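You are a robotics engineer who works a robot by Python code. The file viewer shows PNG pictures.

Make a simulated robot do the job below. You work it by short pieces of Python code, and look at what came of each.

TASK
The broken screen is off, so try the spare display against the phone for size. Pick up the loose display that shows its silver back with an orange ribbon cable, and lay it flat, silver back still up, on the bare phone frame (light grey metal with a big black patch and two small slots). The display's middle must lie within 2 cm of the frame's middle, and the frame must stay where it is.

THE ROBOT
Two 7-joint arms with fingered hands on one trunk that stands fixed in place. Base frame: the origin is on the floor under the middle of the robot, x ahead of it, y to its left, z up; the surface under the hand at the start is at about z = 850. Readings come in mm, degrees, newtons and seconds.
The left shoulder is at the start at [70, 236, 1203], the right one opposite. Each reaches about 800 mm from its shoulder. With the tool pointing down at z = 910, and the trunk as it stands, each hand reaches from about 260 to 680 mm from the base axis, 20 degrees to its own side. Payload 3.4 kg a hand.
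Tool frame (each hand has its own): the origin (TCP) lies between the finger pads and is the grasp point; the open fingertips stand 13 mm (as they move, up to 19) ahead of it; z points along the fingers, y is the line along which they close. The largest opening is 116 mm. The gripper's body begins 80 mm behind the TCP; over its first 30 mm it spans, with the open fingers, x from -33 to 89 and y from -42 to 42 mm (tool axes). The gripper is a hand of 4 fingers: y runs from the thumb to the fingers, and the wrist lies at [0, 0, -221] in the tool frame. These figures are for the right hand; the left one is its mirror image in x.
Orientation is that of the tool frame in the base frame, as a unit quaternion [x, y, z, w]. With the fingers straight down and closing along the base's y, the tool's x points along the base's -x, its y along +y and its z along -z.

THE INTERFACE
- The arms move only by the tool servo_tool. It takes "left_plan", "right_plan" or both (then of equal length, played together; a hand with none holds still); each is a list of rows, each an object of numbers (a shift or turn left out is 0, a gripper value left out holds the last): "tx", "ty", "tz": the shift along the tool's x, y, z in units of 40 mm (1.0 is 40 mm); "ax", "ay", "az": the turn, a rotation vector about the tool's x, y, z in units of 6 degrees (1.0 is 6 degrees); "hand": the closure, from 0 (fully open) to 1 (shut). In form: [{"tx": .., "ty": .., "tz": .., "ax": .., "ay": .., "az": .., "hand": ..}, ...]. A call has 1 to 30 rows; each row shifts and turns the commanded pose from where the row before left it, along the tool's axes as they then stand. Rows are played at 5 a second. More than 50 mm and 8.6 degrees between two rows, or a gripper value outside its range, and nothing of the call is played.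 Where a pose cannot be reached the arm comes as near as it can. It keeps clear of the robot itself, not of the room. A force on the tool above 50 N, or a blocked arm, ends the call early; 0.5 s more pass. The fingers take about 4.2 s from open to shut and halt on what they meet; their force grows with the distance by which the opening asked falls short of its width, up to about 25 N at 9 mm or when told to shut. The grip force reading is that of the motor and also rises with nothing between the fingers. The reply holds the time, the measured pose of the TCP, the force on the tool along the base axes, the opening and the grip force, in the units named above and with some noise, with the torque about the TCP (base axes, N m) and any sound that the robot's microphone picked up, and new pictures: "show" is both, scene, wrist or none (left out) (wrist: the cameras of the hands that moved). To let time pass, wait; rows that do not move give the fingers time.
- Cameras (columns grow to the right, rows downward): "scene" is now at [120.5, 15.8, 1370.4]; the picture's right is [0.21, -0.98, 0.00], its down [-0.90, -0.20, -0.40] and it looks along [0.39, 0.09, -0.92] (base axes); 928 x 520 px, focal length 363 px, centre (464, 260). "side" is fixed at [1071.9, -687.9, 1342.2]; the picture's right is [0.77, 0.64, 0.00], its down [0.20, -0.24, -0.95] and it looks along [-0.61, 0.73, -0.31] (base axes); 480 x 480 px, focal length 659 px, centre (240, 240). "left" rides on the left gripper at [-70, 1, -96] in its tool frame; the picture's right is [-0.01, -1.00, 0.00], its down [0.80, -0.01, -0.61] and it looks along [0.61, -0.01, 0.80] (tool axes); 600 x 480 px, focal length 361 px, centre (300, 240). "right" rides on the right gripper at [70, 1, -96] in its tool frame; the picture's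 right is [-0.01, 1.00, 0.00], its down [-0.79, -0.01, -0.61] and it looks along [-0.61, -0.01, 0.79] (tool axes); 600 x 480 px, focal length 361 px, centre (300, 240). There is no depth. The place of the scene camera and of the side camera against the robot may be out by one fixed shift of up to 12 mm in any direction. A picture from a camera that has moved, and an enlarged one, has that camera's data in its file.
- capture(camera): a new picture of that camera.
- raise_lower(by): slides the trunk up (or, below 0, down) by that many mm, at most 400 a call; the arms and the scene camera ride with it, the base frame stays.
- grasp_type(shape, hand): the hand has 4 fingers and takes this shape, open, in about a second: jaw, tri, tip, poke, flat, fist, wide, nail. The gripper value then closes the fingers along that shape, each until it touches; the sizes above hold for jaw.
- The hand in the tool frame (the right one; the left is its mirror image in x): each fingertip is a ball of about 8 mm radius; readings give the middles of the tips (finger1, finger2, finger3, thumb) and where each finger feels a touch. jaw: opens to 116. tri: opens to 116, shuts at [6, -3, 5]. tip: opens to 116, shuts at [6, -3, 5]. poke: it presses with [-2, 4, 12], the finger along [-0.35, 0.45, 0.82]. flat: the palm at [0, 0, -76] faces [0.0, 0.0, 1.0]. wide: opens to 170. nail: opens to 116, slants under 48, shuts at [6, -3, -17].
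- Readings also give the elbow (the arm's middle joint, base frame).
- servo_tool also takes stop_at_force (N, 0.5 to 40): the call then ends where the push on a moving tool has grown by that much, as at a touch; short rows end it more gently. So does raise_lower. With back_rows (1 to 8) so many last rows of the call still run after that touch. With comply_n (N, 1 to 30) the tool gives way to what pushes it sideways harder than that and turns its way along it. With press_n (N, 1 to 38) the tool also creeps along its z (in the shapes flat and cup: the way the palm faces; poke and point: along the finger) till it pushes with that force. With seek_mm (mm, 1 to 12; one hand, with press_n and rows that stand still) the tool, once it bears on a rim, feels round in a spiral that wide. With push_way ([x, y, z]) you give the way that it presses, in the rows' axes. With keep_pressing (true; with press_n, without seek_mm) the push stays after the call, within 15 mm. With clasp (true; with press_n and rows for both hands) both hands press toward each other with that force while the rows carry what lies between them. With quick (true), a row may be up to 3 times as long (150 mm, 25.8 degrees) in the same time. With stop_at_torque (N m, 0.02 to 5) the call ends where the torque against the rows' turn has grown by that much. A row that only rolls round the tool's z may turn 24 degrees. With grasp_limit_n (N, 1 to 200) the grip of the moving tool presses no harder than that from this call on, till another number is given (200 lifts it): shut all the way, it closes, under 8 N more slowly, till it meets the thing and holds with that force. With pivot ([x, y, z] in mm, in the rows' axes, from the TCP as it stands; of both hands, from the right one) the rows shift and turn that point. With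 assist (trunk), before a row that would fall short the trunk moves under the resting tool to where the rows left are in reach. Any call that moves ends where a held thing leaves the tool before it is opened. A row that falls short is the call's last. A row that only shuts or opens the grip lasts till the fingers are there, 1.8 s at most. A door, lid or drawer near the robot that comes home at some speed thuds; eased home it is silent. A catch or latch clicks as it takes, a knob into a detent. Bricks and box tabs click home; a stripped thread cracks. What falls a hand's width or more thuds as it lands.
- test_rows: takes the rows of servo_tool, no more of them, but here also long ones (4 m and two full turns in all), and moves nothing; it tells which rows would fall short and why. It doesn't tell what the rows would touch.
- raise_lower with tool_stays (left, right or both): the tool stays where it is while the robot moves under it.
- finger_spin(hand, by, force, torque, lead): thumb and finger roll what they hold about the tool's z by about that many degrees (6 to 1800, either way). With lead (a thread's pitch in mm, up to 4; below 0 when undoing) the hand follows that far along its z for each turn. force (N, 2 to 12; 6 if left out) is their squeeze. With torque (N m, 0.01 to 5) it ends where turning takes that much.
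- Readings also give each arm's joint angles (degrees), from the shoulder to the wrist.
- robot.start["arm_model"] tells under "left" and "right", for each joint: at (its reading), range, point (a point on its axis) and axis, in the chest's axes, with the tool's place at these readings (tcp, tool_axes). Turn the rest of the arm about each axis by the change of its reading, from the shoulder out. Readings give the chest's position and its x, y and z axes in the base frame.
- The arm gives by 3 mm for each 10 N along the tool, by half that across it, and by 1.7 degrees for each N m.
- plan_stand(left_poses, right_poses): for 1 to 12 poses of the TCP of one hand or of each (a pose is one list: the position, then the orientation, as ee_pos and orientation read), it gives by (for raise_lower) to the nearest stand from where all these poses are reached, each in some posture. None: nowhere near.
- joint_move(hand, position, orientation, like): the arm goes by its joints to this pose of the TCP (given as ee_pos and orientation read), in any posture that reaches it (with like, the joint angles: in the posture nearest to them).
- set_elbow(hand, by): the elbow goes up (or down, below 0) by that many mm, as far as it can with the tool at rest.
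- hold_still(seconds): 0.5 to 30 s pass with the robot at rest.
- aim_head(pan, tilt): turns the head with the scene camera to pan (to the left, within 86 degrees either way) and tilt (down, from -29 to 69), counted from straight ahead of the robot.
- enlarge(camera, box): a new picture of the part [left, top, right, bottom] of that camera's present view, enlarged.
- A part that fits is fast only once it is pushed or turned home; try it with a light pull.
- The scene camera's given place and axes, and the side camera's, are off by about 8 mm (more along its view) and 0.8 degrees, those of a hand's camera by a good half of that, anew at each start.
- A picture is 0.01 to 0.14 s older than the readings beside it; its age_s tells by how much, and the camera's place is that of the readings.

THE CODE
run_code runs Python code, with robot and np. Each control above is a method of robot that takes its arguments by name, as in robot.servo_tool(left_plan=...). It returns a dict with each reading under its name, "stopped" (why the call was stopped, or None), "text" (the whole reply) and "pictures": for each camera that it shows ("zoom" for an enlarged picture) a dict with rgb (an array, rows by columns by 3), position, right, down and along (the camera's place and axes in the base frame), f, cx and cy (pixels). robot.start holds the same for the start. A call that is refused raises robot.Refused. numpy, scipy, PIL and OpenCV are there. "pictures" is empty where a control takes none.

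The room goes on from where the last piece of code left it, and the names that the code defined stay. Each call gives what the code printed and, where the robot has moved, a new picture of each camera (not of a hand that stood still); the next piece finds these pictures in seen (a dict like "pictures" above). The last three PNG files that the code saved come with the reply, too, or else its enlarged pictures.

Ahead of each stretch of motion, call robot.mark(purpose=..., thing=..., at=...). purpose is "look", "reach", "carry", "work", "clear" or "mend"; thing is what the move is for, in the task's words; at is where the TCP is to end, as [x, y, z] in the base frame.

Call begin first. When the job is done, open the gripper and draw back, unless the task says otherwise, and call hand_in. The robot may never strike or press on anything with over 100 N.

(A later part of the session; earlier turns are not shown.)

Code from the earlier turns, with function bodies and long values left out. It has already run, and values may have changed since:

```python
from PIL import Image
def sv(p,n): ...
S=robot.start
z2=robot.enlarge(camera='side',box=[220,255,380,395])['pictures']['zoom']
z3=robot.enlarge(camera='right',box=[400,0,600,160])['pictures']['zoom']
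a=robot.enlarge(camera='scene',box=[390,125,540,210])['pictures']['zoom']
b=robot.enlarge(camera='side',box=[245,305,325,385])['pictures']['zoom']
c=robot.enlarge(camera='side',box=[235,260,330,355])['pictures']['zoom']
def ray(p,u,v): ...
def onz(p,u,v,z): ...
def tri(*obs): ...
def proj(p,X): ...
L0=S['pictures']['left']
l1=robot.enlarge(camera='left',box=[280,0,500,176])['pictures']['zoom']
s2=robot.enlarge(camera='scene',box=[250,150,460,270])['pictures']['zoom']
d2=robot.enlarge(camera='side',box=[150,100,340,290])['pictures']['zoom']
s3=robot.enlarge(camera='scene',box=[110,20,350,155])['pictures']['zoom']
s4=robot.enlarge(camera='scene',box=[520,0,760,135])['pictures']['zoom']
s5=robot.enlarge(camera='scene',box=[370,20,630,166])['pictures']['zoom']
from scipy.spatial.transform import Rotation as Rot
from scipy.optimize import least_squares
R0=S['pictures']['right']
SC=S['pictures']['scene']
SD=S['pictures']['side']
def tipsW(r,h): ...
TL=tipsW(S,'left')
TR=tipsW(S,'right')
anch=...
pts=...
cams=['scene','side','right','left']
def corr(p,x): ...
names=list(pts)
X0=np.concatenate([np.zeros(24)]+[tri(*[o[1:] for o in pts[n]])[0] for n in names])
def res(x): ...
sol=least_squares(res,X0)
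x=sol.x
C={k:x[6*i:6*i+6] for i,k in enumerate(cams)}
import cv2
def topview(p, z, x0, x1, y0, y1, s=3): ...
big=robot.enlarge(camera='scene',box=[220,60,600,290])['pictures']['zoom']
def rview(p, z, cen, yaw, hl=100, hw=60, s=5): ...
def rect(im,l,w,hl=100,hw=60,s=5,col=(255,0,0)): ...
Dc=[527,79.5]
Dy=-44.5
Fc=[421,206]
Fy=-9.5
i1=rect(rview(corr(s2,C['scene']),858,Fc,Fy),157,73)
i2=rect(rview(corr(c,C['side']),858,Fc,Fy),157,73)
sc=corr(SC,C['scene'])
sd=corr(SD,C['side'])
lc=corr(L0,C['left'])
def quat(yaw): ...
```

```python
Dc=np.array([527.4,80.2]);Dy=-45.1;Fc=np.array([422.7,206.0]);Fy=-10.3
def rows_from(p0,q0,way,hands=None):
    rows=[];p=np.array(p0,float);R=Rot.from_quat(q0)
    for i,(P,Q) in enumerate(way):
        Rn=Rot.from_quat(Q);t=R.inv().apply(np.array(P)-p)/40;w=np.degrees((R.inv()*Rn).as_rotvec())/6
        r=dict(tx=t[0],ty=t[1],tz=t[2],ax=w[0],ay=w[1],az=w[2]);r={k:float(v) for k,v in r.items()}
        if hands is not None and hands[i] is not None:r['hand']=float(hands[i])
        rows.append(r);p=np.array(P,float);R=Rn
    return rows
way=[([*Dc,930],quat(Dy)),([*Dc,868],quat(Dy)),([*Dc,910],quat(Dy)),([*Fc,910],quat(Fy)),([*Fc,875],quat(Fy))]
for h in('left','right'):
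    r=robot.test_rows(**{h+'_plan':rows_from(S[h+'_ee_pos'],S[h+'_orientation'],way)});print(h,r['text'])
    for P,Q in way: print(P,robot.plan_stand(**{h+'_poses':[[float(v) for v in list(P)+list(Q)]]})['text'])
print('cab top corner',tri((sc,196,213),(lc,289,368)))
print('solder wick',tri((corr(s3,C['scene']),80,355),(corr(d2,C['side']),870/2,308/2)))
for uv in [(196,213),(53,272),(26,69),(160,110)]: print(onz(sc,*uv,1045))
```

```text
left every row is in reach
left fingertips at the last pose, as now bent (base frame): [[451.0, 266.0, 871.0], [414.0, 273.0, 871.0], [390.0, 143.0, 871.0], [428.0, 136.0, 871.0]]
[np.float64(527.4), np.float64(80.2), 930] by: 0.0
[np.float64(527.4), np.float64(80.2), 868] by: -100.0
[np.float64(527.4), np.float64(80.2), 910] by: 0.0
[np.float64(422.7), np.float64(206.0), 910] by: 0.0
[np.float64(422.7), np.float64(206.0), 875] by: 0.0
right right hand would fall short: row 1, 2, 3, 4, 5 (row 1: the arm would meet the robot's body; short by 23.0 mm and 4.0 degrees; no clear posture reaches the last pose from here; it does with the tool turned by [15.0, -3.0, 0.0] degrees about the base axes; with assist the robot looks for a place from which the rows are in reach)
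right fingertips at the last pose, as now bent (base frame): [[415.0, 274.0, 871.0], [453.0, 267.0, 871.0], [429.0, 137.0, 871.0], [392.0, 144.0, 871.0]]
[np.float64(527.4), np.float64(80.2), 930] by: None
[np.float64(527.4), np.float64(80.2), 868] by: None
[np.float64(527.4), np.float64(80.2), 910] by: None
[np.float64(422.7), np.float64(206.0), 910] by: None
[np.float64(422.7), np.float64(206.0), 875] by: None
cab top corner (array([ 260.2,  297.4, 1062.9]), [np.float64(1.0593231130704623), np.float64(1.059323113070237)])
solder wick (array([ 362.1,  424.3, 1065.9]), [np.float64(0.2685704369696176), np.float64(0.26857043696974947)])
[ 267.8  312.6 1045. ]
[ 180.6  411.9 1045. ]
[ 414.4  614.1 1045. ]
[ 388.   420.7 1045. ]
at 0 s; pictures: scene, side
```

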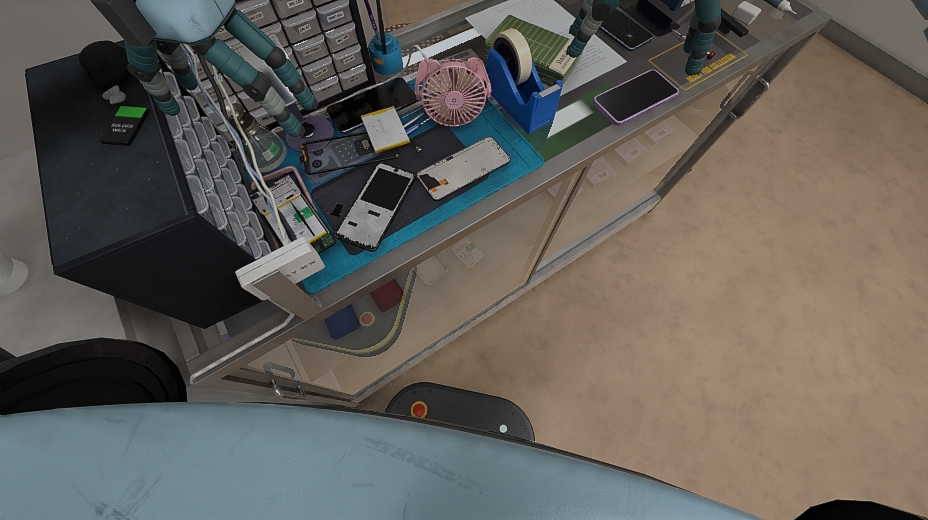

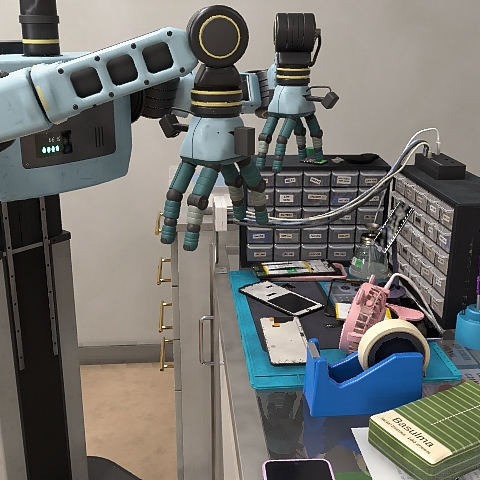

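```python
r=robot.test_rows(left_plan=rows_from(S['left_ee_pos'],S['left_orientation'],[([*Dc,930],quat(Dy)),([*Dc,868],quat(Dy)),([*Dc,860],quat(Dy)),([*Dc,840],quat(Dy)),([*Dc,800],quat(Dy))]))
print({k:v for k,v in r.items() if k!='pictures'})
M=S['arm_model']['left']
def fk(q,chest=np.array(S['chest position']),ax=np.array(S['chest axes'])):
    R=np.eye(3);t=np.zeros(3);P=[]
    for i in range(7):
        p=np.array(M['point'][i]);P.append(R@p+t)
        w=np.array(M['axis'][i]);Ri=Rot.from_rotvec(w/np.linalg.norm(w)*np.radians(q[i]-M['at'][i])).as_matrix()
        t=R@(p-Ri@p)+t;R=R@Ri
    P.append(R@np.array(M['tcp'])+t)
    return np.array(P)@ax+chest, ax.T@R@np.array(M['tool_axes']).T
def ik(q,P,Q):
    q=np.array(q,float)
    def err(q):
        p,R=fk(q);return np.r_[(P-p[-1])/1000,(Rot.from_quat(Q)*Rot.from_matrix(R).inv()).as_rotvec()]
    for it in range(25):
        e=err(q);J=np.array([(e-err(q+np.eye(7)[i]*.01))/.01 for i in range(7)]).T
        q=np.clip(q+.6*np.linalg.pinv(J)@e,*np.array(M['range']).T)
    return q
def bez(ps,t):
    ps=[np.array(p,float) for p in ps]
    while len(ps)>1: ps=[a_*(1-t)+b_*t for a_,b_ in zip(ps,ps[1:])]
    return ps[0]
def ease(n): t=np.arange(1,n+1)/n;return t*t*(3-2*t)
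q=np.array(S['left_joint angles']);print(fk(q)[0])
ctrl=[S['left_ee_pos'],[450,190,1090],[*Dc,1050],[*Dc,950]]
for t in ease(12):
    P=bez(ctrl,t);q=ik(q,P,quat(Dy*t));print(P,q,fk(q)[0][3])
for P,y in (([*Dc,870],Dy),([*Dc,910],Dy),([*(Dc+Fc)/2,910],-28),([*Fc,910],Fy),([*Fc,876],Fy)):
    q=ik(q,np.array(P),quat(y));print(np.array(P),q,fk(q)[0][3])
# cables: scene polyline against side polyline
scab=[(286,241),(272,200),(252,165),(243,135),(222,100)]
dcab=np.array([(228,210),(250,216),(275,220),(300,220),(325,213),(350,203),(375,187),(400,163)])
dd=np.vstack([np.linspace(dcab[i],dcab[i+1],20) for i in range(len(dcab)-1)])
for uv in scab:
    o=[tri((sc,*uv),(sd,*w)) for w in dd];k=np.argmin([v[1][0] for v in o]);print('cable',o[k])
e=robot.enlarge(camera='side',box=[200,110,400,310])['pictures']['zoom']; Image.fromarray(e['rgb']).resize((960,960),Image.LANCZOS).save('e.png')
```

```text
{'stopped': None, 'text': 'every row is in reach\nleft fingertips at the last pose, as now bent (base frame): [[586.0, 113.0, 796.0], [559.0, 139.0, 796.0], [466.0, 46.0, 796.0], [493.0, 19.0, 796.0]]', 'every row is in reach': '', 'left fingertips at the last pose, as now bent (base frame)': [[586.0, 113.0, 796.0], [559.0, 139.0, 796.0], [466.0, 46.0, 796.0], [493.0, 19.0, 796.0]]}
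[[  70.4  169.1 1203.3]
 [  70.4  236.  1203.3]
 [  96.6  313.1 1193.7]
 [ 182.8  486.1 1183.6]
 [ 258.5  436.2 1228.7]
 [ 374.6  289.8 1316.4]
 [ 374.6  289.8 1261.4]
 [ 374.9  289.8 1095. ]]
[ 383.1  285.1 1092.8] [  70.8   68.1  -47.   120.9   97.1 -115.   140.8] [ 191.5  481.9 1181.9]
[ 394.8  268.5 1091.7] [  73.4   63.9  -50.1  118.8   95.8 -115.   140.4] [ 210.   471.8 1180.9]
[ 412.4  243.5 1088.8] [  76.    57.7  -53.7  115.2   93.6 -115.   139. ] [ 235.4  454.6 1179.5]
[ 434.   212.8 1082.8] [  77.3   50.   -56.5  110.2   90.3 -115.   136.1] [ 263.1  430.2 1175.9]
[ 457.4  179.6 1072.7] [  78.3   42.4  -59.5  103.9   86.6 -113.8  131.5] [ 287.5  402.  1173. ]
[ 479.8  147.7 1057.9] [  78.8   35.4  -62.5   97.1   83.  -111.7  125.6] [ 306.3  373.4 1170.2]
[ 499.   120.5 1038.6] [  78.8   29.5  -65.3   90.5   79.9 -108.9  119.1] [ 318.8  347.9 1166.3]
[ 513.3  100.3 1016.1] [  78.2   25.2  -67.8   85.1   77.4 -105.8  112.6] [ 325.9  328.2 1160.8]
[522.1  87.8 992.6] [  77.    22.5  -69.8   81.3   75.5 -102.8  107. ] [ 328.8  315.8 1153.7]
[526.2  82.  971.2] [  75.6   21.3  -71.3   79.3   74.1 -100.2  102.6] [ 329.1  309.9 1146.4]
[527.3  80.3 955.8] [ 74.5  21.  -72.3  78.5  73.3 -98.5  99.9] [ 328.2  308.3 1140.7]
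[527.4  80.2 950. ] [ 74.   21.  -72.7  78.4  72.9 -97.8  98.9] [ 327.7  308.2 1138.4]
[527.4  80.2 870. ] [ 67.4  19.8 -76.7  74.   68.2 -89.1  96.8] [ 319.2  302.4 1107. ]
[527.4  80.2 910. ] [ 70.6  20.7 -74.7  76.8  70.5 -93.5  98. ] [ 323.5  306.6 1122.3]
[475.  143.1 910. ] [ 65.3  37.7 -71.8  98.3  71.1 -95.1 118.7] [ 285.9  381.5 1113.8]
[422.7 206.  910. ] [ 59.5  54.5 -68.3 114.6  72.8 -93.6 136. ] [ 231.3  443.1 1120.6]
[422.7 206.  876. ] [ 56.5  53.8 -70.6 112.5  69.1 -89.6 135.2] [ 228.5  440.7 1109.9]
cable (array([280.3, 248.7, 982.9]), [np.float64(0.06394040268634239), np.float64(0.06394040268628576)])
cable (array([339.1, 299.7, 966.1]), [np.float64(0.17918704291996987), np.float64(0.17918704292010043)])
cable (array([384.4, 346.4, 968.6]), [np.float64(0.18153542672307707), np.float64(0.18153542672277043)])
cable (array([419.1, 366.8, 983.5]), [np.float64(0.1063259337100419), np.float64(0.10632593371022914)])
cable (array([ 453.5,  400.5, 1004.7]), [np.float64(0.06920299007204603), np.float64(0.06920299007214087)])
at 0 s; pictures: scene, side, e.png
```

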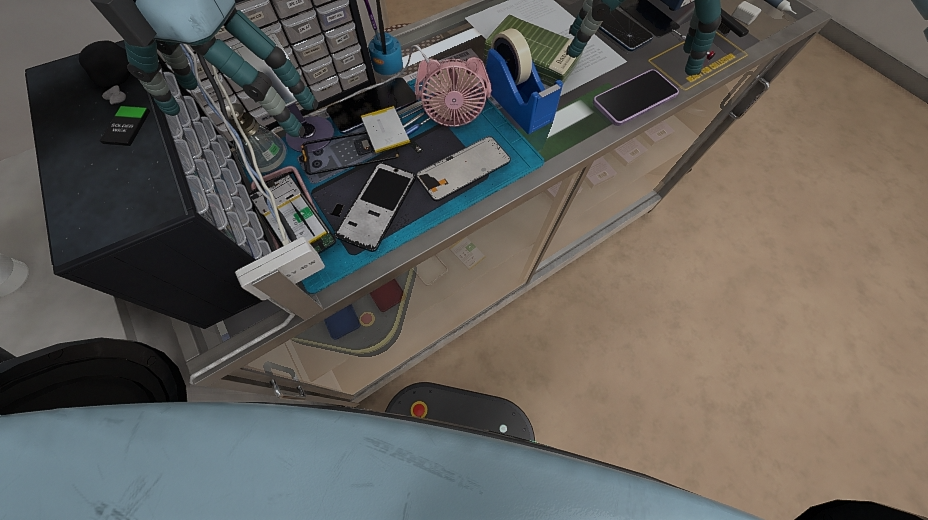

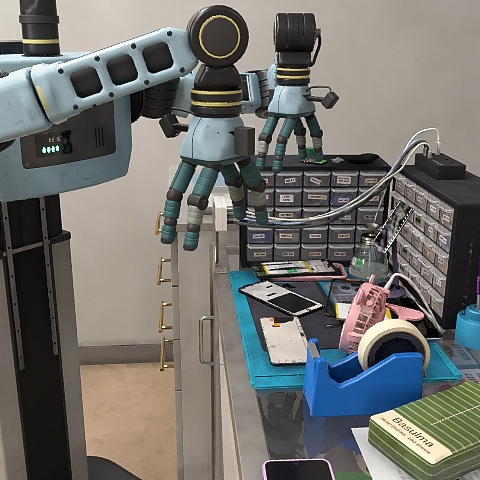

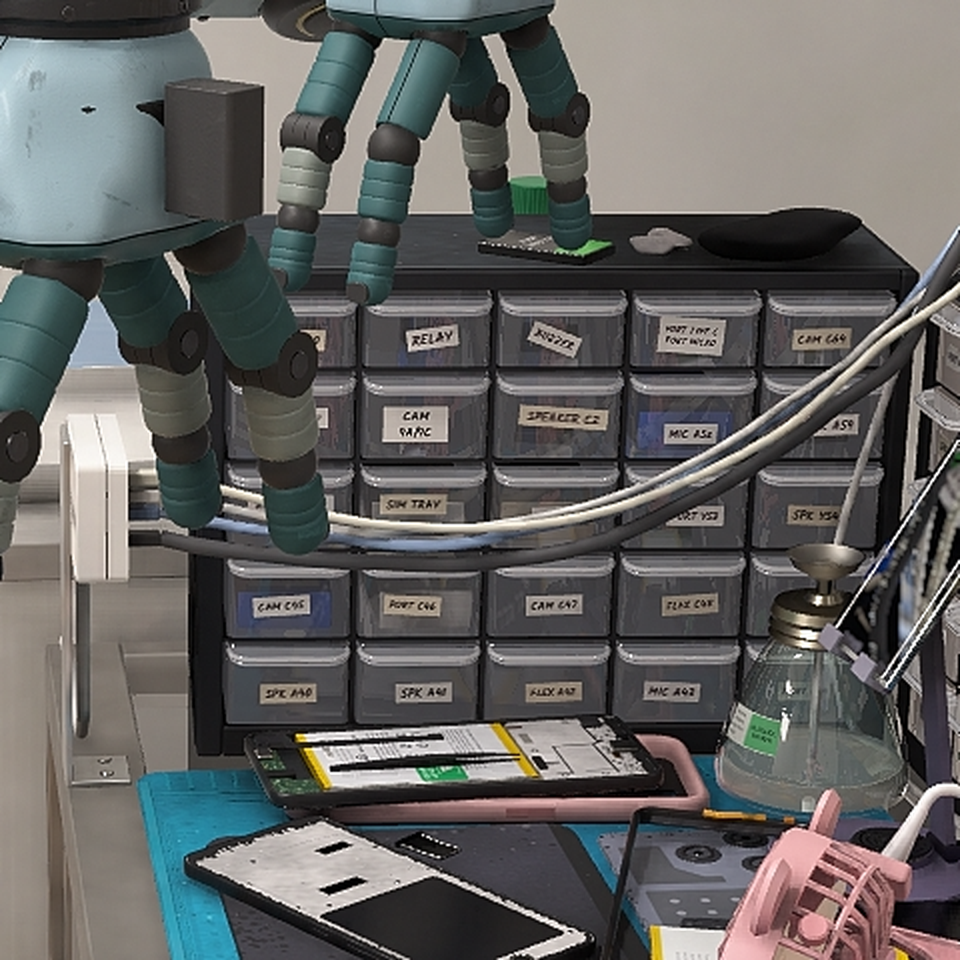

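```python
def st(r):
    for k in('stopped','time_s','left_ee_pos','left_orientation','left_force','left_torque','left_width','left_gripper_force','left_fingertips','left_joint angles','left_elbow','chest position'): print(k,r.get(k))
robot.mark(purpose='reach',thing='loose display with silver back and orange ribbon cable',at=[527.4,80.2,870])
r=robot.set_elbow(hand='left',by=90);st(r)
if r['left_elbow'][2]>1240:
    ctrl=[r['left_ee_pos'],[455,180,1085],[*Dc,1050],[*Dc,935]]
    ts=ease(14)
    rows=rows_from(r['left_ee_pos'],r['left_orientation'],[(bez(ctrl,t),quat(Dy*min(1,t*1.15))) for t in ts],[0.24*min(1,(i+1)/7) for i in range(14)])
    t=robot.test_rows(left_plan=rows);print(t['text'])
    if 'every row' in t['text']:
        r=robot.servo_tool(left_plan=rows);print(r['text'])
```

```text
stopped None
time_s 1.8
left_ee_pos [378.8, 291.2, 1093.3]
left_orientation [0.001, 1.0, 0.0, -0.001]
left_force [0.1, -0.4, -0.6]
left_torque [0.02, -0.01, 0.0]
left_width 115.9
left_gripper_force 0.0
left_fingertips [[-19.0, 66.6, 5.0], [18.5, 65.8, 5.0], [19.2, -65.7, 5.3], [-19.0, -66.0, 5.2]]
left_joint angles [135.6, 73.6, -117.5, 122.5, 109.1, -97.5, 137.1]
left_elbow [150.6, 488.2, 1267.1]
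chest position [4.3, 0.9, 1204.5]
every row is in reach
left fingertips at the last pose, as now bent (base frame): [[586.0, 112.0, 931.0], [559.0, 139.0, 931.0], [466.0, 46.0, 931.0], [492.0, 19.0, 931.0]]
time_s: 5.7
left_ee_pos: [525.4, 79.4, 935.4]
left_orientation: [0.381, 0.924, 0.0, 0.0]
left_force: [-0.1, 0.3, 0.7]
left_torque: [0.0, 0.02, -0.01]
left_width: 88.2
left_gripper_force: 0.0
left_shape: jaw
left_fingertips: [[-19.0, 51.6, 4.6], [19.3, 51.3, 5.5], [19.2, -52.2, 5.5], [-18.8, -53.3, 3.9]]
left_joint angles: [102.5, 19.3, -116.0, 79.8, 106.0, -71.0, 100.5]
left_elbow: [331.8, 301.4, 1248.1]
right_ee_pos: [553.4, -108.0, 1096.8]
right_orientation: [0.0, 1.0, 0.0, -0.001]
right_force: [-0.9, 0.4, -0.2]
right_torque: [0.05, 0.0, 0.0]
right_width: 115.6
right_gripper_force: 0.1
right_shape: jaw
right_fingertips: [[18.9, 65.7, 4.7], [-19.6, 65.8, 4.7], [-19.0, -66.1, 5.6], [19.6, -66.0, 4.9]]
right_joint angles: [92.9, 20.0, -72.2, 68.7, -94.5, 108.5, 138.4]
right_elbow: [333.8, -305.0, 1227.3]
left joints allow a turn about the tool's z of: [270.0, -80.0]
trunk travel left (down, up): [-710.0, 230.0]
chest position: [4.8, 1.5, 1202.4]
chest axes: [[1.0, 0.0, -0.0036], [0.0, 1.0, 0.0001], [0.0036, -0.0001, 1.0]]
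head pan, tilt: [12.3, 66.2]
at 6 s; pictures: scene, left, side
```

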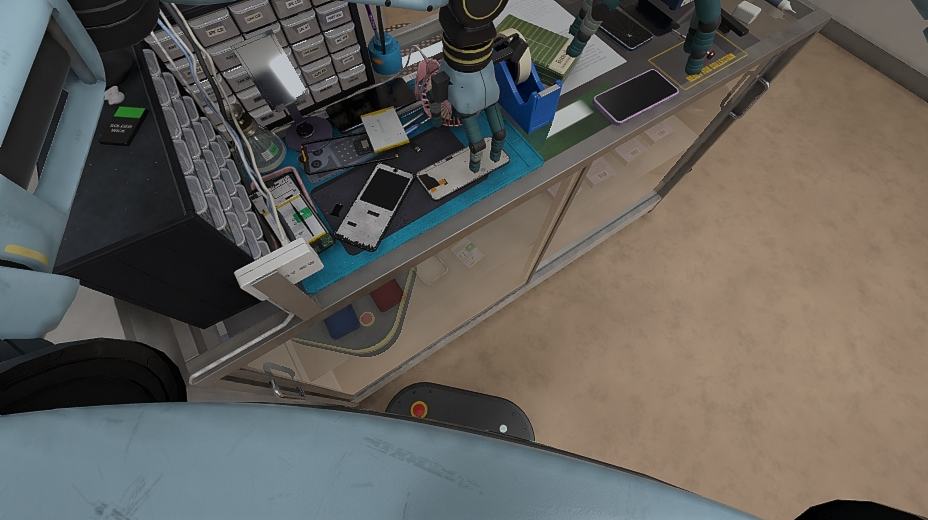

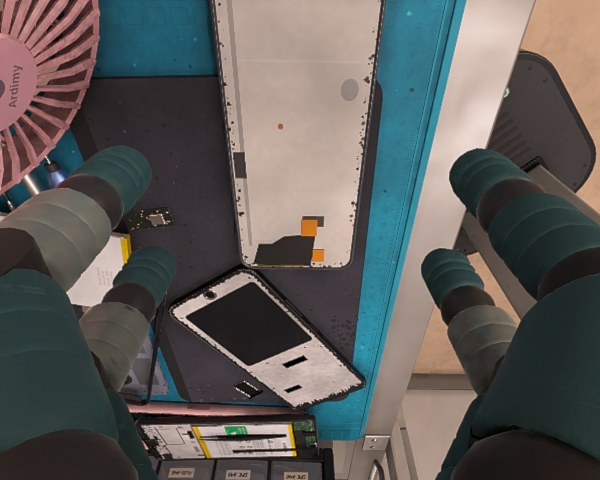

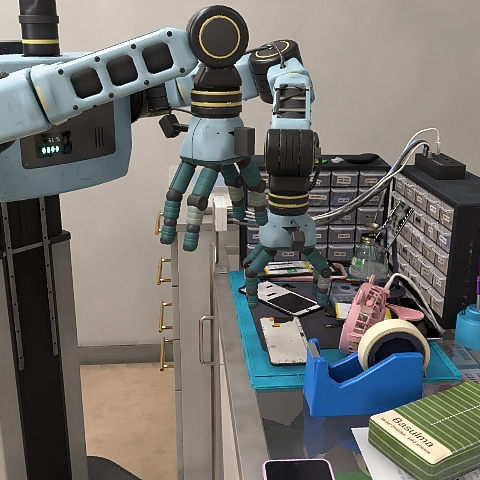

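```python
L1=seen['left'];r1=r
def corrL(p,r):
    # the start fit, carried in the tool frame
    T=(Rot.from_quat(r['left_orientation'])*Rot.from_quat(S['left_orientation']).inv())
    return corr(p,np.r_[T.apply(C['left'][:3]),T.apply(C['left'][3:])])
for p in (L1,corrL(L1,r1)):
    print('dot',onz(p,280.5,126.5,857.5),'circ',onz(p,349.5,90,857.5),'or',onz(p,309,227,858.5),'cam',onz(p,210,295,858),'slot1',onz(p,294.5,362,858))
    print([proj(p,X) for X in tipsW(r1,'left')])
i1=rect(rview(L1,857.5,Dc,Dy),160,69);i2=rect(rview(corrL(L1,r1),857.5,Dc,Dy),160,69)
Image.fromarray(np.vstack([i1,i2])).save('rd.png')
e=robot.enlarge(camera='side',box=[235,250,355,370])['pictures']['zoom']
im=np.array(Image.fromarray(e['rgb']).resize((960,960),Image.LANCZOS));q_=corr(e,C['side'])
for X in tipsW(r1,'left'):
    u=2*proj(q_,X);cv2.circle(im,(int(u[0]),int(u[1])),int(16*q_['f']/((X-q_['position'])@q_['along'])),(255,0,0),1)
Image.fromarray(im).save('e.png')
```

```text
dot [537.4  80.9 857.5] circ [527.1  46.1 857.5] or [484.9 111.5 858.5] cam [490.5 198.6 858. ] slot1 [396.2 211.4 858. ]
[array([130.5, 172.6]), array([160.6, 265.7]), array([439.9, 267.8]), array([475.6, 177.5])]
dot [539.7  81.  857.5] circ [529.6  46.9 857.5] or [488.4 111.  858.5] cam [493.9 196.4 858. ] slot1 [401.7 208.9 858. ]
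[array([132.5, 178.6]), array([162.8, 272.3]), array([447.3, 274.7]), array([485.3, 183.8])]
at 6 s; pictures: rd.png, e.png
```

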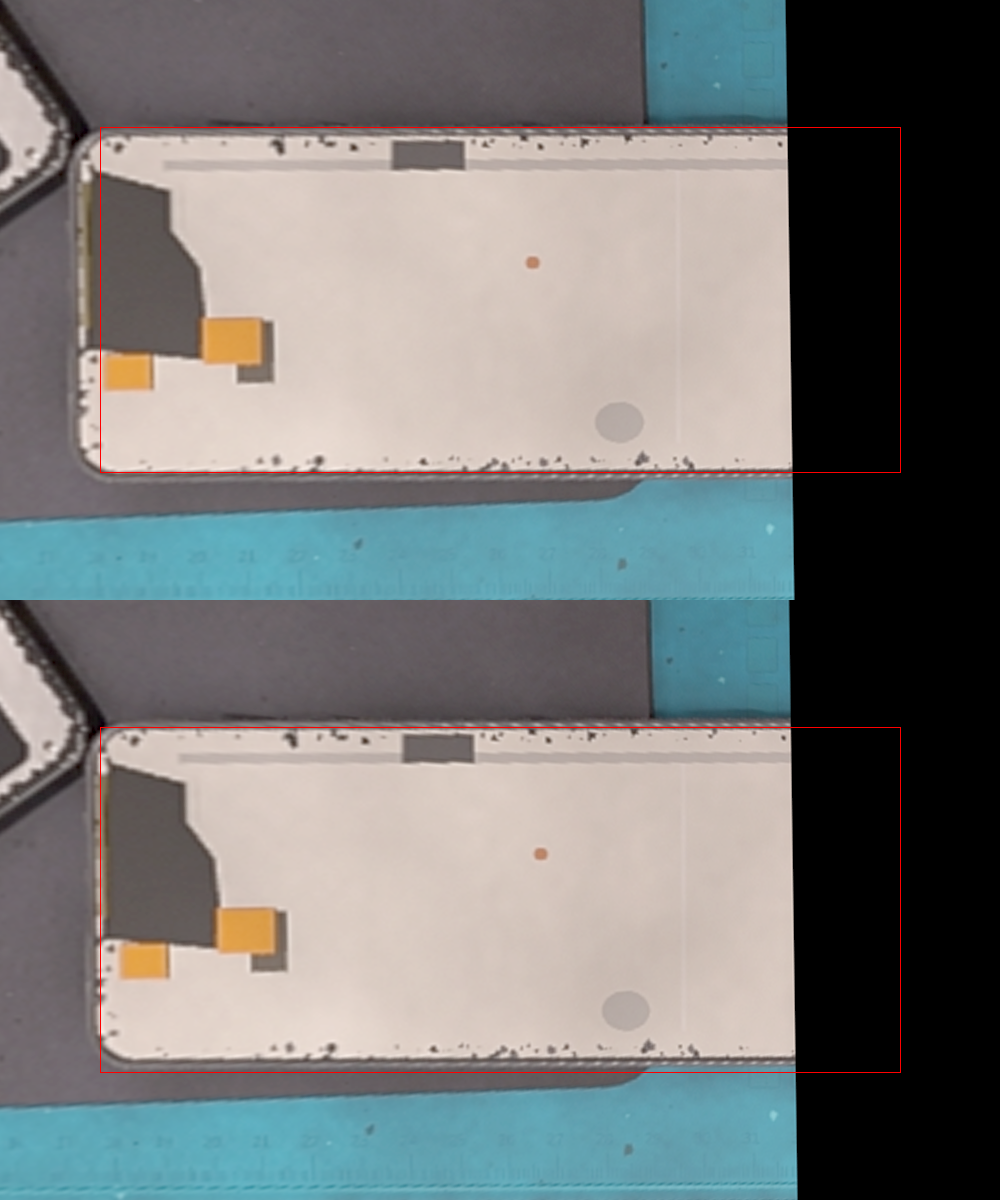

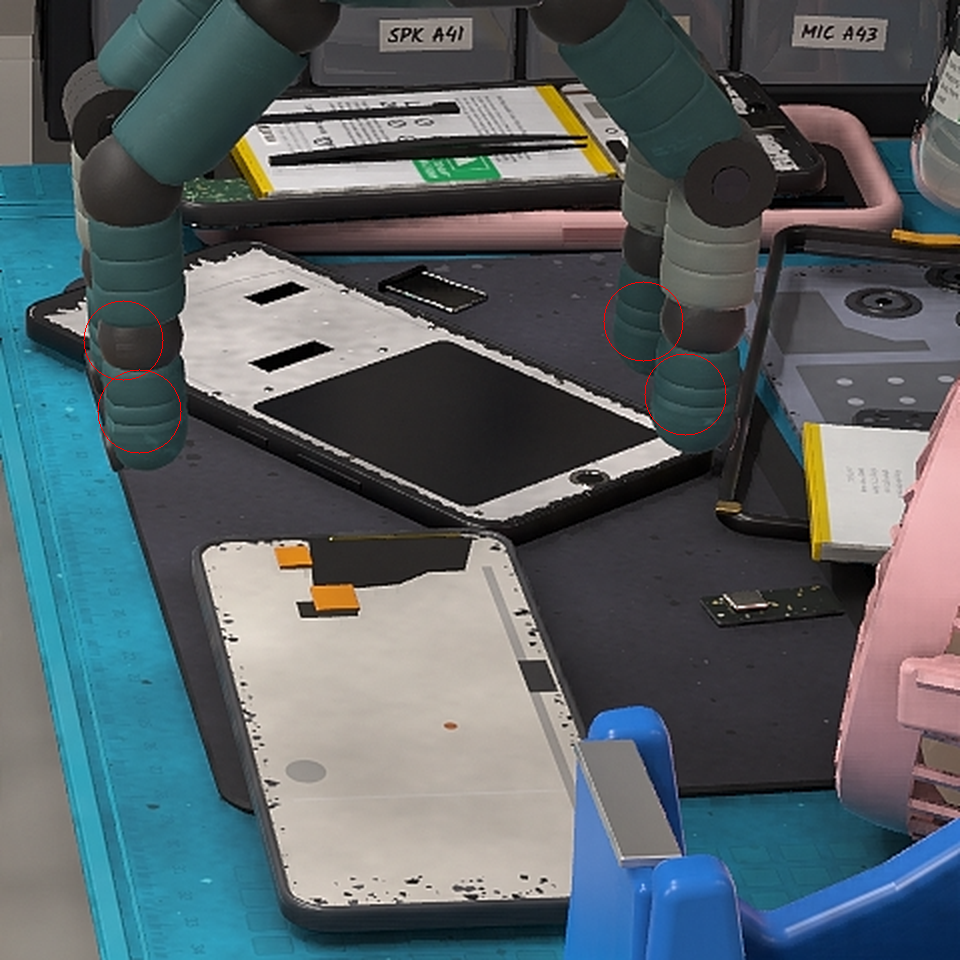

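```python
Dc=np.array([527.0,80.2])
robot.mark(purpose='reach',thing='loose display with silver back and orange ribbon cable',at=[527.0,80.2,868])
p0=np.array(r['left_ee_pos']);P=np.array([*Dc,876])
rows=rows_from(p0,r['left_orientation'],[(p0+(P-p0)*t,quat(Dy)) for t in ease(6)],[0.28]*6)
r=robot.servo_tool(left_plan=rows);st(r)
r=robot.servo_tool(left_plan=[{'tz':1.2/40}]*13,stop_at_force=2.5);print(r['text'])
e=robot.enlarge(camera='side',box=[240,290,330,380])['pictures']['zoom'];Image.fromarray(e['rgb']).resize((960,960),Image.LANCZOS).save('e.png')
sv(robot.enlarge(camera='scene',box=[390,125,540,210])['pictures']['zoom'],'a2.png')
```

```text
stopped None
time_s 7.2
left_ee_pos [527.1, 80.4, 876.0]
left_orientation [0.385, 0.923, 0.0, 0.001]
left_force [-0.8, -0.3, 0.5]
left_torque [-0.04, 0.0, 0.01]
left_width 81.9
left_gripper_force 0.0
left_fingertips [[-18.8, 50.1, 3.9], [19.3, 50.7, 3.7], [19.2, -50.9, 5.8], [-19.6, -50.2, 4.3]]
left_joint angles [96.4, 17.0, -118.8, 76.2, 103.1, -65.4, 99.6]
left_elbow [338.1, 290.6, 1218.0]
chest position [4.9, 1.5, 1202.7]
time_s: 9.9
left_ee_pos: [527.4, 79.3, 868.5]
left_orientation: [0.385, 0.923, 0.001, 0.002]
left_force: [-0.6, -1.0, 1.5]
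left_torque: [0.04, 0.0, -0.03]
left_width: 83.1
left_gripper_force: 0.0
left_shape: jaw
left_fingertips: [[-18.7, 50.2, 5.3], [18.7, 50.3, 4.7], [19.2, -50.9, 5.8], [-19.6, -50.2, 4.3]]
left_touch: [[-18.5, 52.7, 13.7], [19.0, 54.5, 12.8], -, -]
left_joint angles: [95.2, 16.6, -119.0, 75.4, 102.4, -64.8, 99.6]
left_elbow: [340.2, 289.0, 1214.2]
right_ee_pos: [553.4, -108.1, 1096.7]
right_orientation: [0.0, 1.0, 0.001, -0.001]
right_force: [-0.2, -1.2, 0.2]
right_torque: [-0.01, 0.03, 0.03]
right_width: 115.6
right_gripper_force: 0.0
right_shape: jaw
right_fingertips: [[18.9, 65.7, 4.7], [-19.6, 65.8, 4.7], [-19.0, -66.1, 5.6], [19.6, -66.0, 4.9]]
right_joint angles: [92.9, 20.0, -72.2, 68.6, -94.5, 108.5, 138.4]
right_elbow: [333.8, -305.0, 1227.3]
left joints allow a turn about the tool's z of: [270.0, -70.0]
trunk travel left (down, up): [-710.0, 230.0]
chest position: [4.6, 1.3, 1202.6]
chest axes: [[1.0, 0.0, -0.0034], [0.0, 1.0, 0.0002], [0.0034, -0.0002, 1.0]]
head pan, tilt: [12.3, 66.2]
stopped in row 11 (left hand): the force on the tool changed by as much as was asked; the commanded pose now lies on the row's line, as far along as the tool got
at 10 s; pictures: scene, left, side, e.png, a2.png
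```

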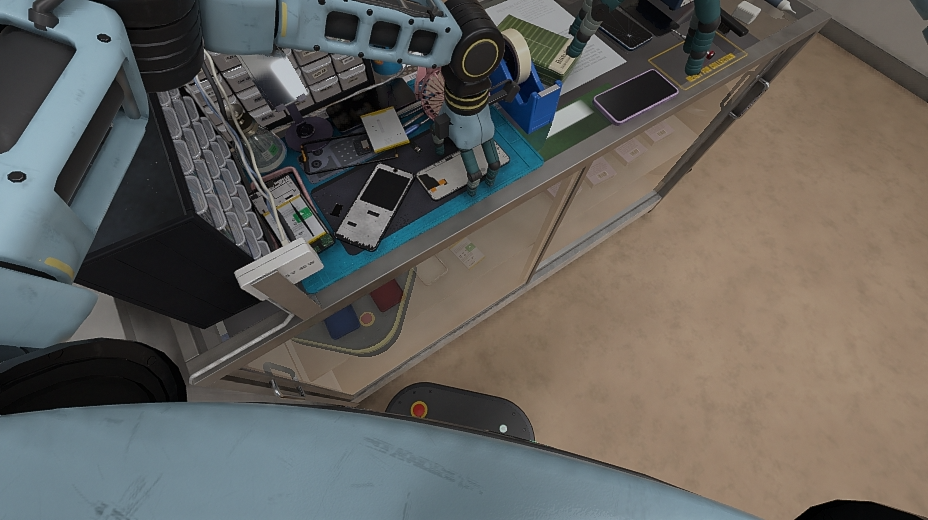

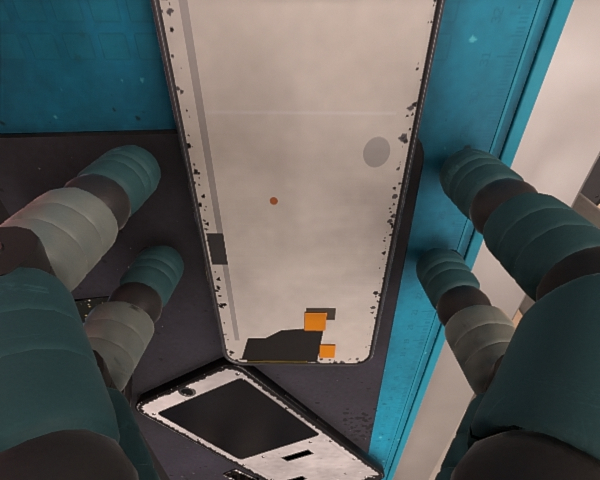

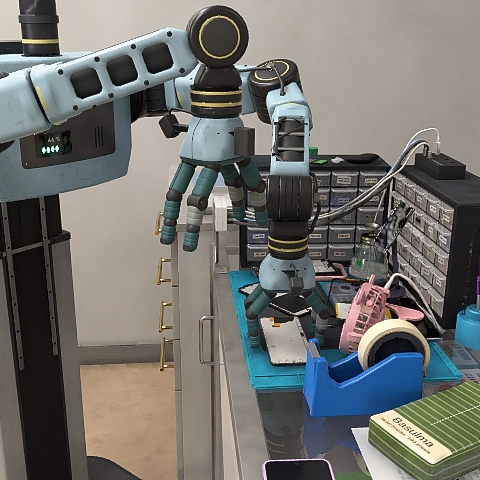

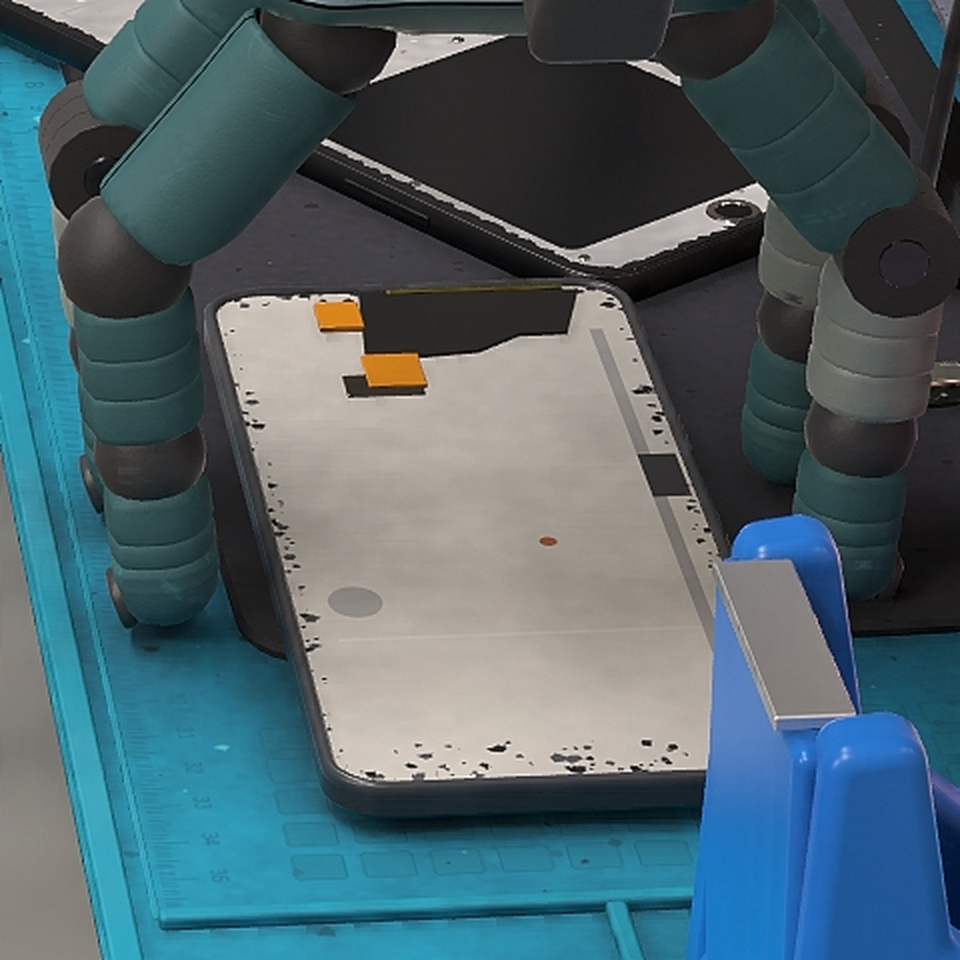

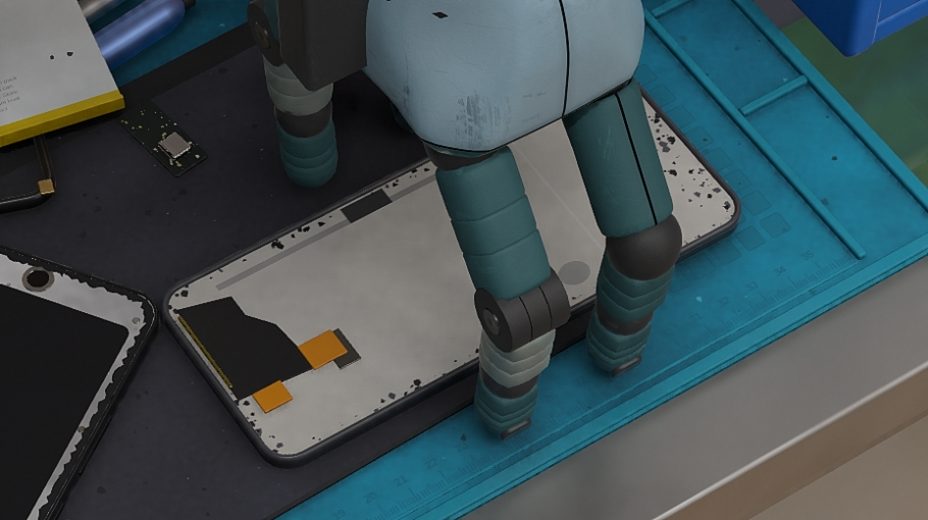

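```python
L2=seen['left'];r2=r
print('dot',tri((L1,280.5,126.5),(L2,273.7,201)),'circ',tri((L1,349.5,90),(L2,376.5,152)))
r=robot.servo_tool(left_plan=[{'hand':0.42},{'hand':1.0}],grasp_limit_n=10);print(r['text'])
e=robot.enlarge(camera='side',box=[240,290,330,380])['pictures']['zoom'];Image.fromarray(e['rgb']).resize((960,960),Image.LANCZOS).save('e.png')
```

```text
dot (array([540.3,  79.1, 866.5]), [np.float64(1.275486612326053), np.float64(1.275486612325967)]) circ (array([527.7,  47.2, 858.3]), [np.float64(1.2044134603472016), np.float64(1.204413460347244)])
time_s: 11.7
left_ee_pos: [527.2, 79.8, 870.6]
left_orientation: [0.385, 0.923, 0.0, 0.003]
left_force: [-0.4, 1.2, 11.3]
left_mean force: [0.18, 0.63, 4.38]
left_torque: [0.05, 0.03, -0.01]
left_width: 46.5
left_gripper_force: 8.8
left_shape: jaw
left_fingertips: [[-19.7, 33.4, 3.6], [18.2, 33.9, 3.7], [18.9, -29.6, 4.0], [-18.9, -29.6, 4.0]]
left_touch: [[-17.8, 34.7, 11.5], [18.9, 35.6, 11.8], [18.5, -31.1, 11.9], [-19.9, -31.5, 11.9]]
left_joint angles: [95.3, 16.6, -118.7, 75.1, 102.6, -65.1, 99.2]
left_elbow: [337.3, 291.8, 1216.6]
right_ee_pos: [552.5, -108.1, 1095.9]
right_orientation: [0.0, 1.0, 0.0, -0.001]
right_force: [-0.5, 0.2, 0.5]
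right_mean force: [-0.03, 0.03, -0.05]
right_torque: [0.01, 0.04, -0.02]
right_width: 115.6
right_gripper_force: 0.1
right_shape: jaw
right_fingertips: [[18.9, 65.7, 4.7], [-19.6, 65.8, 4.7], [-19.0, -66.1, 5.6], [19.6, -66.0, 4.9]]
right_joint angles: [92.9, 19.9, -72.2, 68.5, -94.5, 108.4, 138.3]
right_elbow: [333.8, -305.0, 1227.3]
left joints allow a turn about the tool's z of: [270.0, -70.0]
trunk travel left (down, up): [-710.0, 230.0]
chest position: [3.2, -0.3, 1202.5]
chest axes: [[1.0, 0.0001, -0.0021], [-0.0001, 1.0, 0.0001], [0.0021, -0.0001, 1.0]]
head pan, tilt: [12.3, 66.2]
at 12 s; pictures: scene, left, side, e.png
```

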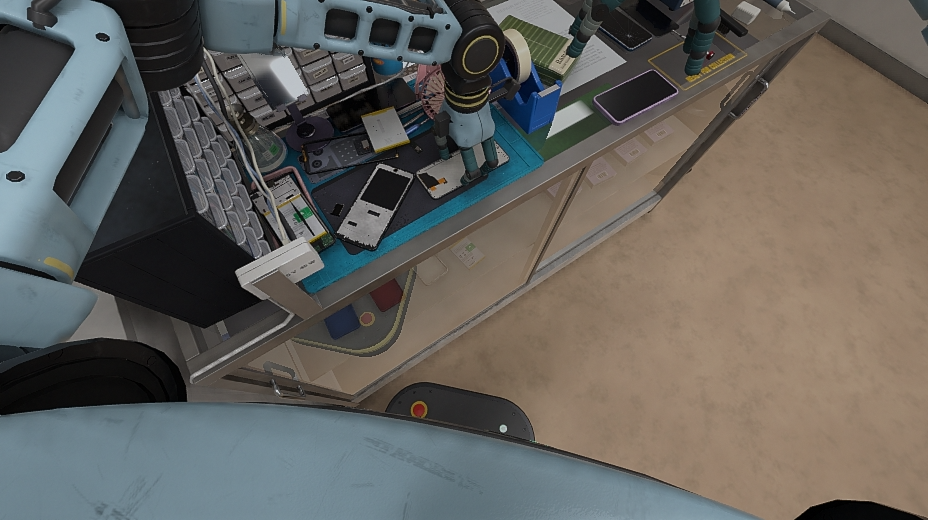

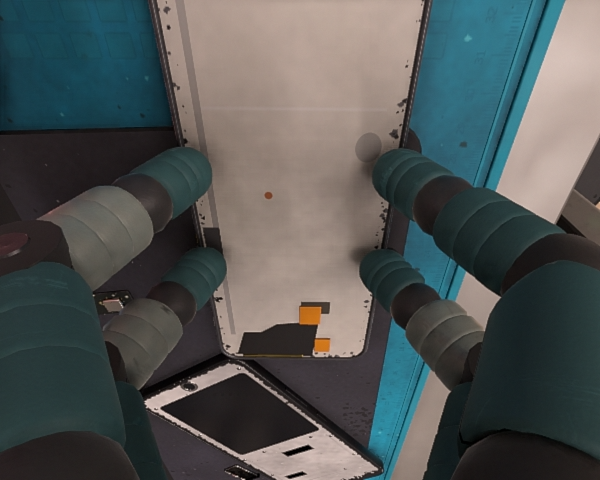

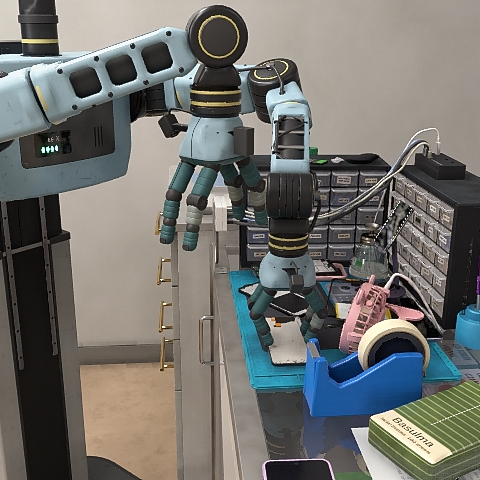

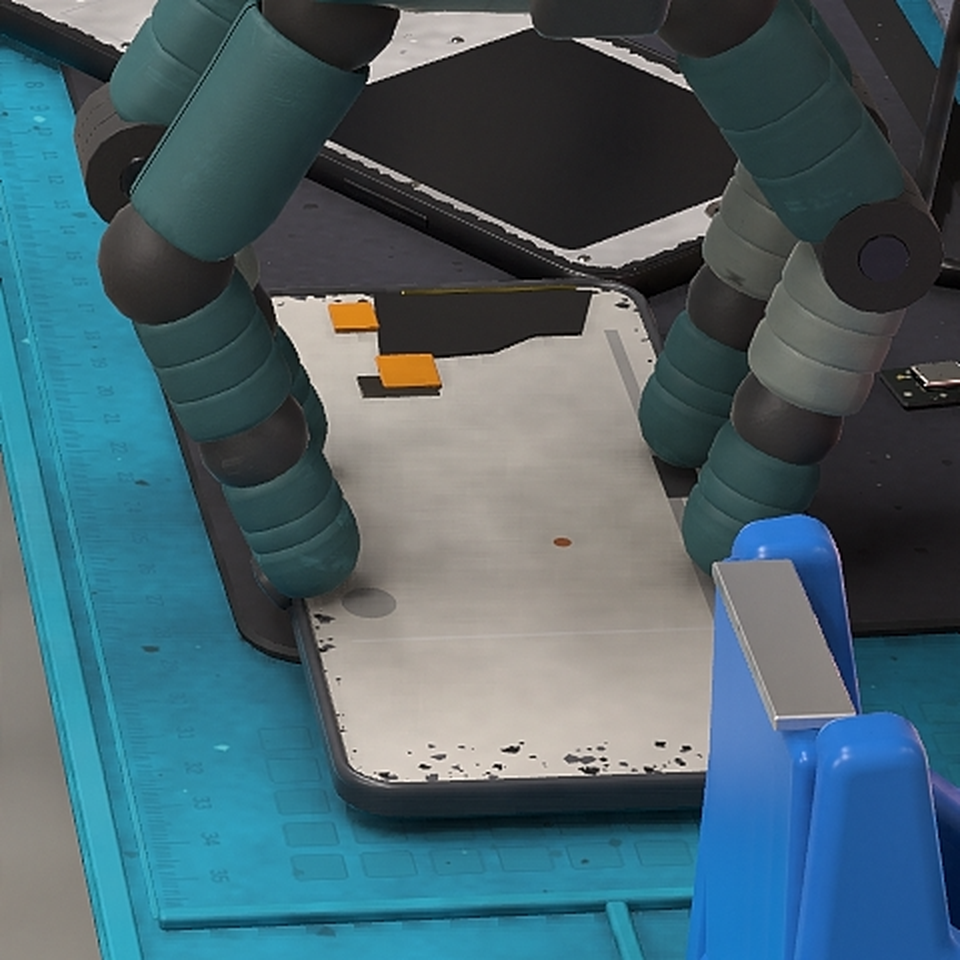

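```python
e=robot.enlarge(camera='side',box=[255,325,295,365])['pictures']['zoom'];Image.fromarray((255*(e['rgb']/255.)**.6).astype(np.uint8)).resize((960,960),Image.LANCZOS).save('e.png')
e=robot.enlarge(camera='scene',box=[425,145,505,190])['pictures']['zoom'];Image.fromarray((255*(e['rgb']/255.)**.6).astype(np.uint8)).save('a2.png')
print('gold',tri((corr(a,C['scene']),50,186),(corr(c,C['side']),919/2,541/2)))
print('post',tri((corr(s5,C['scene']),588,262),(corr(b,C['side']),822/2,412/2)))
```

```text
gold (array([526.1, 199.8, 858. ]), [np.float64(0.18665112287550487), np.float64(0.18665112287544575)])
post (array([641.5, -15.7, 931.4]), [np.float64(0.5531237569978067), np.float64(0.5531237569978653)])
at 12 s; pictures: e.png, a2.png
```

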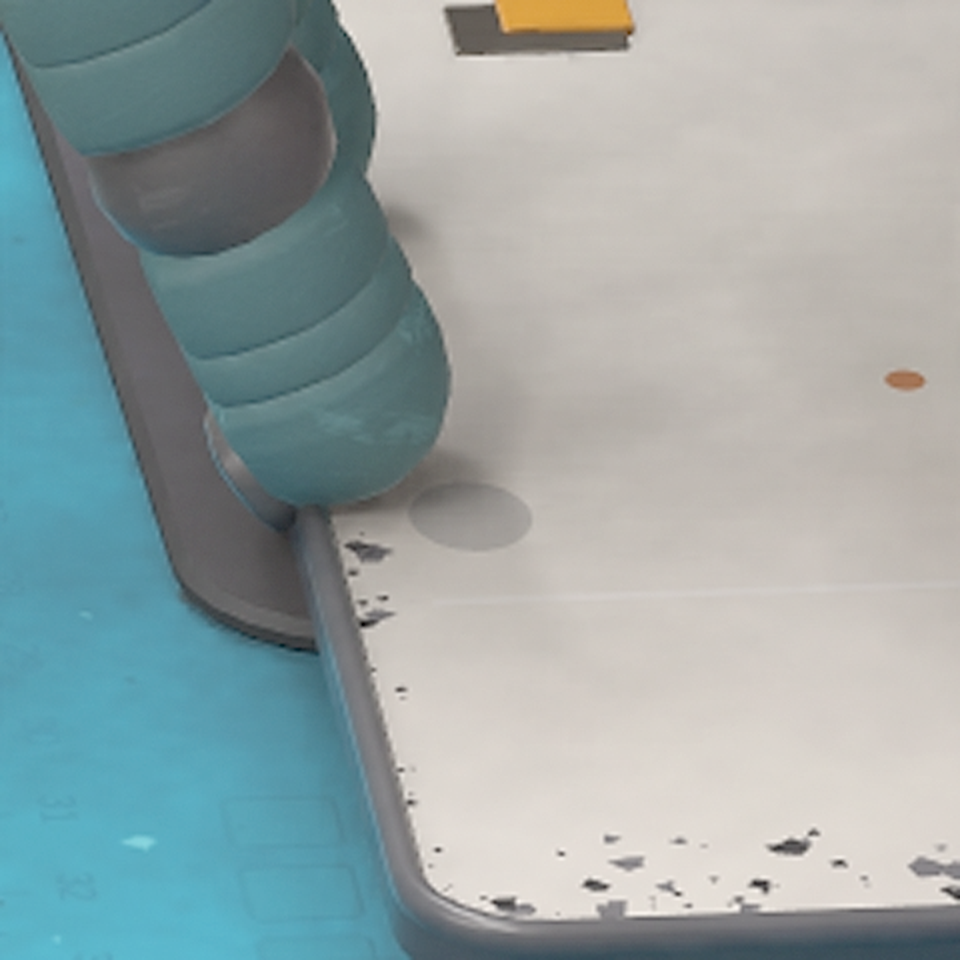

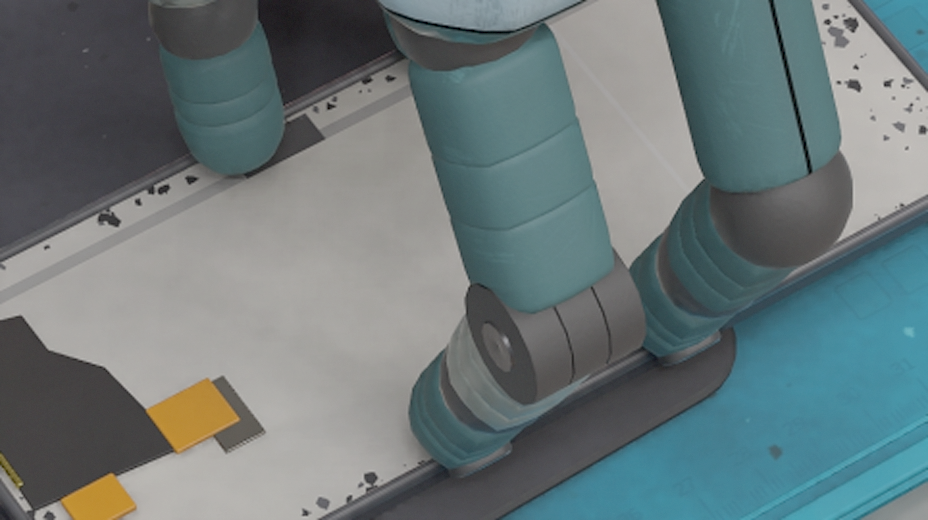

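```python
L3=seen['left'];r3=r
robot.mark(purpose='carry',thing='loose display with silver back and orange ribbon cable',at=[527.2,79.8,880])
r=robot.servo_tool(left_plan=[{'tz':-d/40} for d in (1.5,2,2,2.5,2.5,2)]);print(r['text'])
e=robot.enlarge(camera='side',box=[240,290,330,380])['pictures']['zoom'];Image.fromarray(e['rgb']).resize((960,960),Image.LANCZOS).save('e.png')
```

```text
time_s: 13.6
left_ee_pos: [526.4, 79.7, 878.1]
left_orientation: [0.386, 0.923, -0.001, 0.001]
left_force: [0.1, -0.1, -0.3]
left_torque: [0.01, 0.03, 0.01]
left_width: 46.5
left_gripper_force: 10.0
left_shape: jaw
left_fingertips: [[-19.7, 33.4, 3.6], [18.2, 33.9, 3.7], [19.0, -28.4, 4.8], [-18.9, -29.6, 4.0]]
left_touch: [[-17.4, 35.8, 12.9], [19.1, 36.3, 13.4], [18.2, -30.8, 12.7], [-18.9, -30.7, 13.2]]
left_joint angles: [96.3, 17.3, -118.2, 76.5, 102.7, -66.0, 99.7]
left_elbow: [336.2, 293.0, 1218.5]
right_ee_pos: [553.4, -107.6, 1095.9]
right_orientation: [0.0, 1.0, 0.0, -0.001]
right_force: [-0.1, 0.3, -0.3]
right_torque: [-0.01, -0.03, -0.01]
right_width: 115.6
right_gripper_force: 0.1
right_shape: jaw
right_fingertips: [[18.9, 65.7, 4.7], [-19.6, 65.8, 4.7], [-19.0, -66.1, 5.6], [19.6, -66.0, 4.9]]
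right_joint angles: [92.9, 20.0, -72.2, 68.7, -94.5, 108.5, 138.4]
right_elbow: [333.8, -305.0, 1227.3]
left joints allow a turn about the tool's z of: [270.0, -70.0]
trunk travel left (down, up): [-710.0, 230.0]
chest position: [5.0, -0.9, 1204.3]
chest axes: [[1.0, 0.0, -0.0037], [0.0, 1.0, 0.0001], [0.0037, -0.0001, 1.0]]
head pan, tilt: [12.3, 66.2]
at 14 s; pictures: scene, left, side, e.png
```

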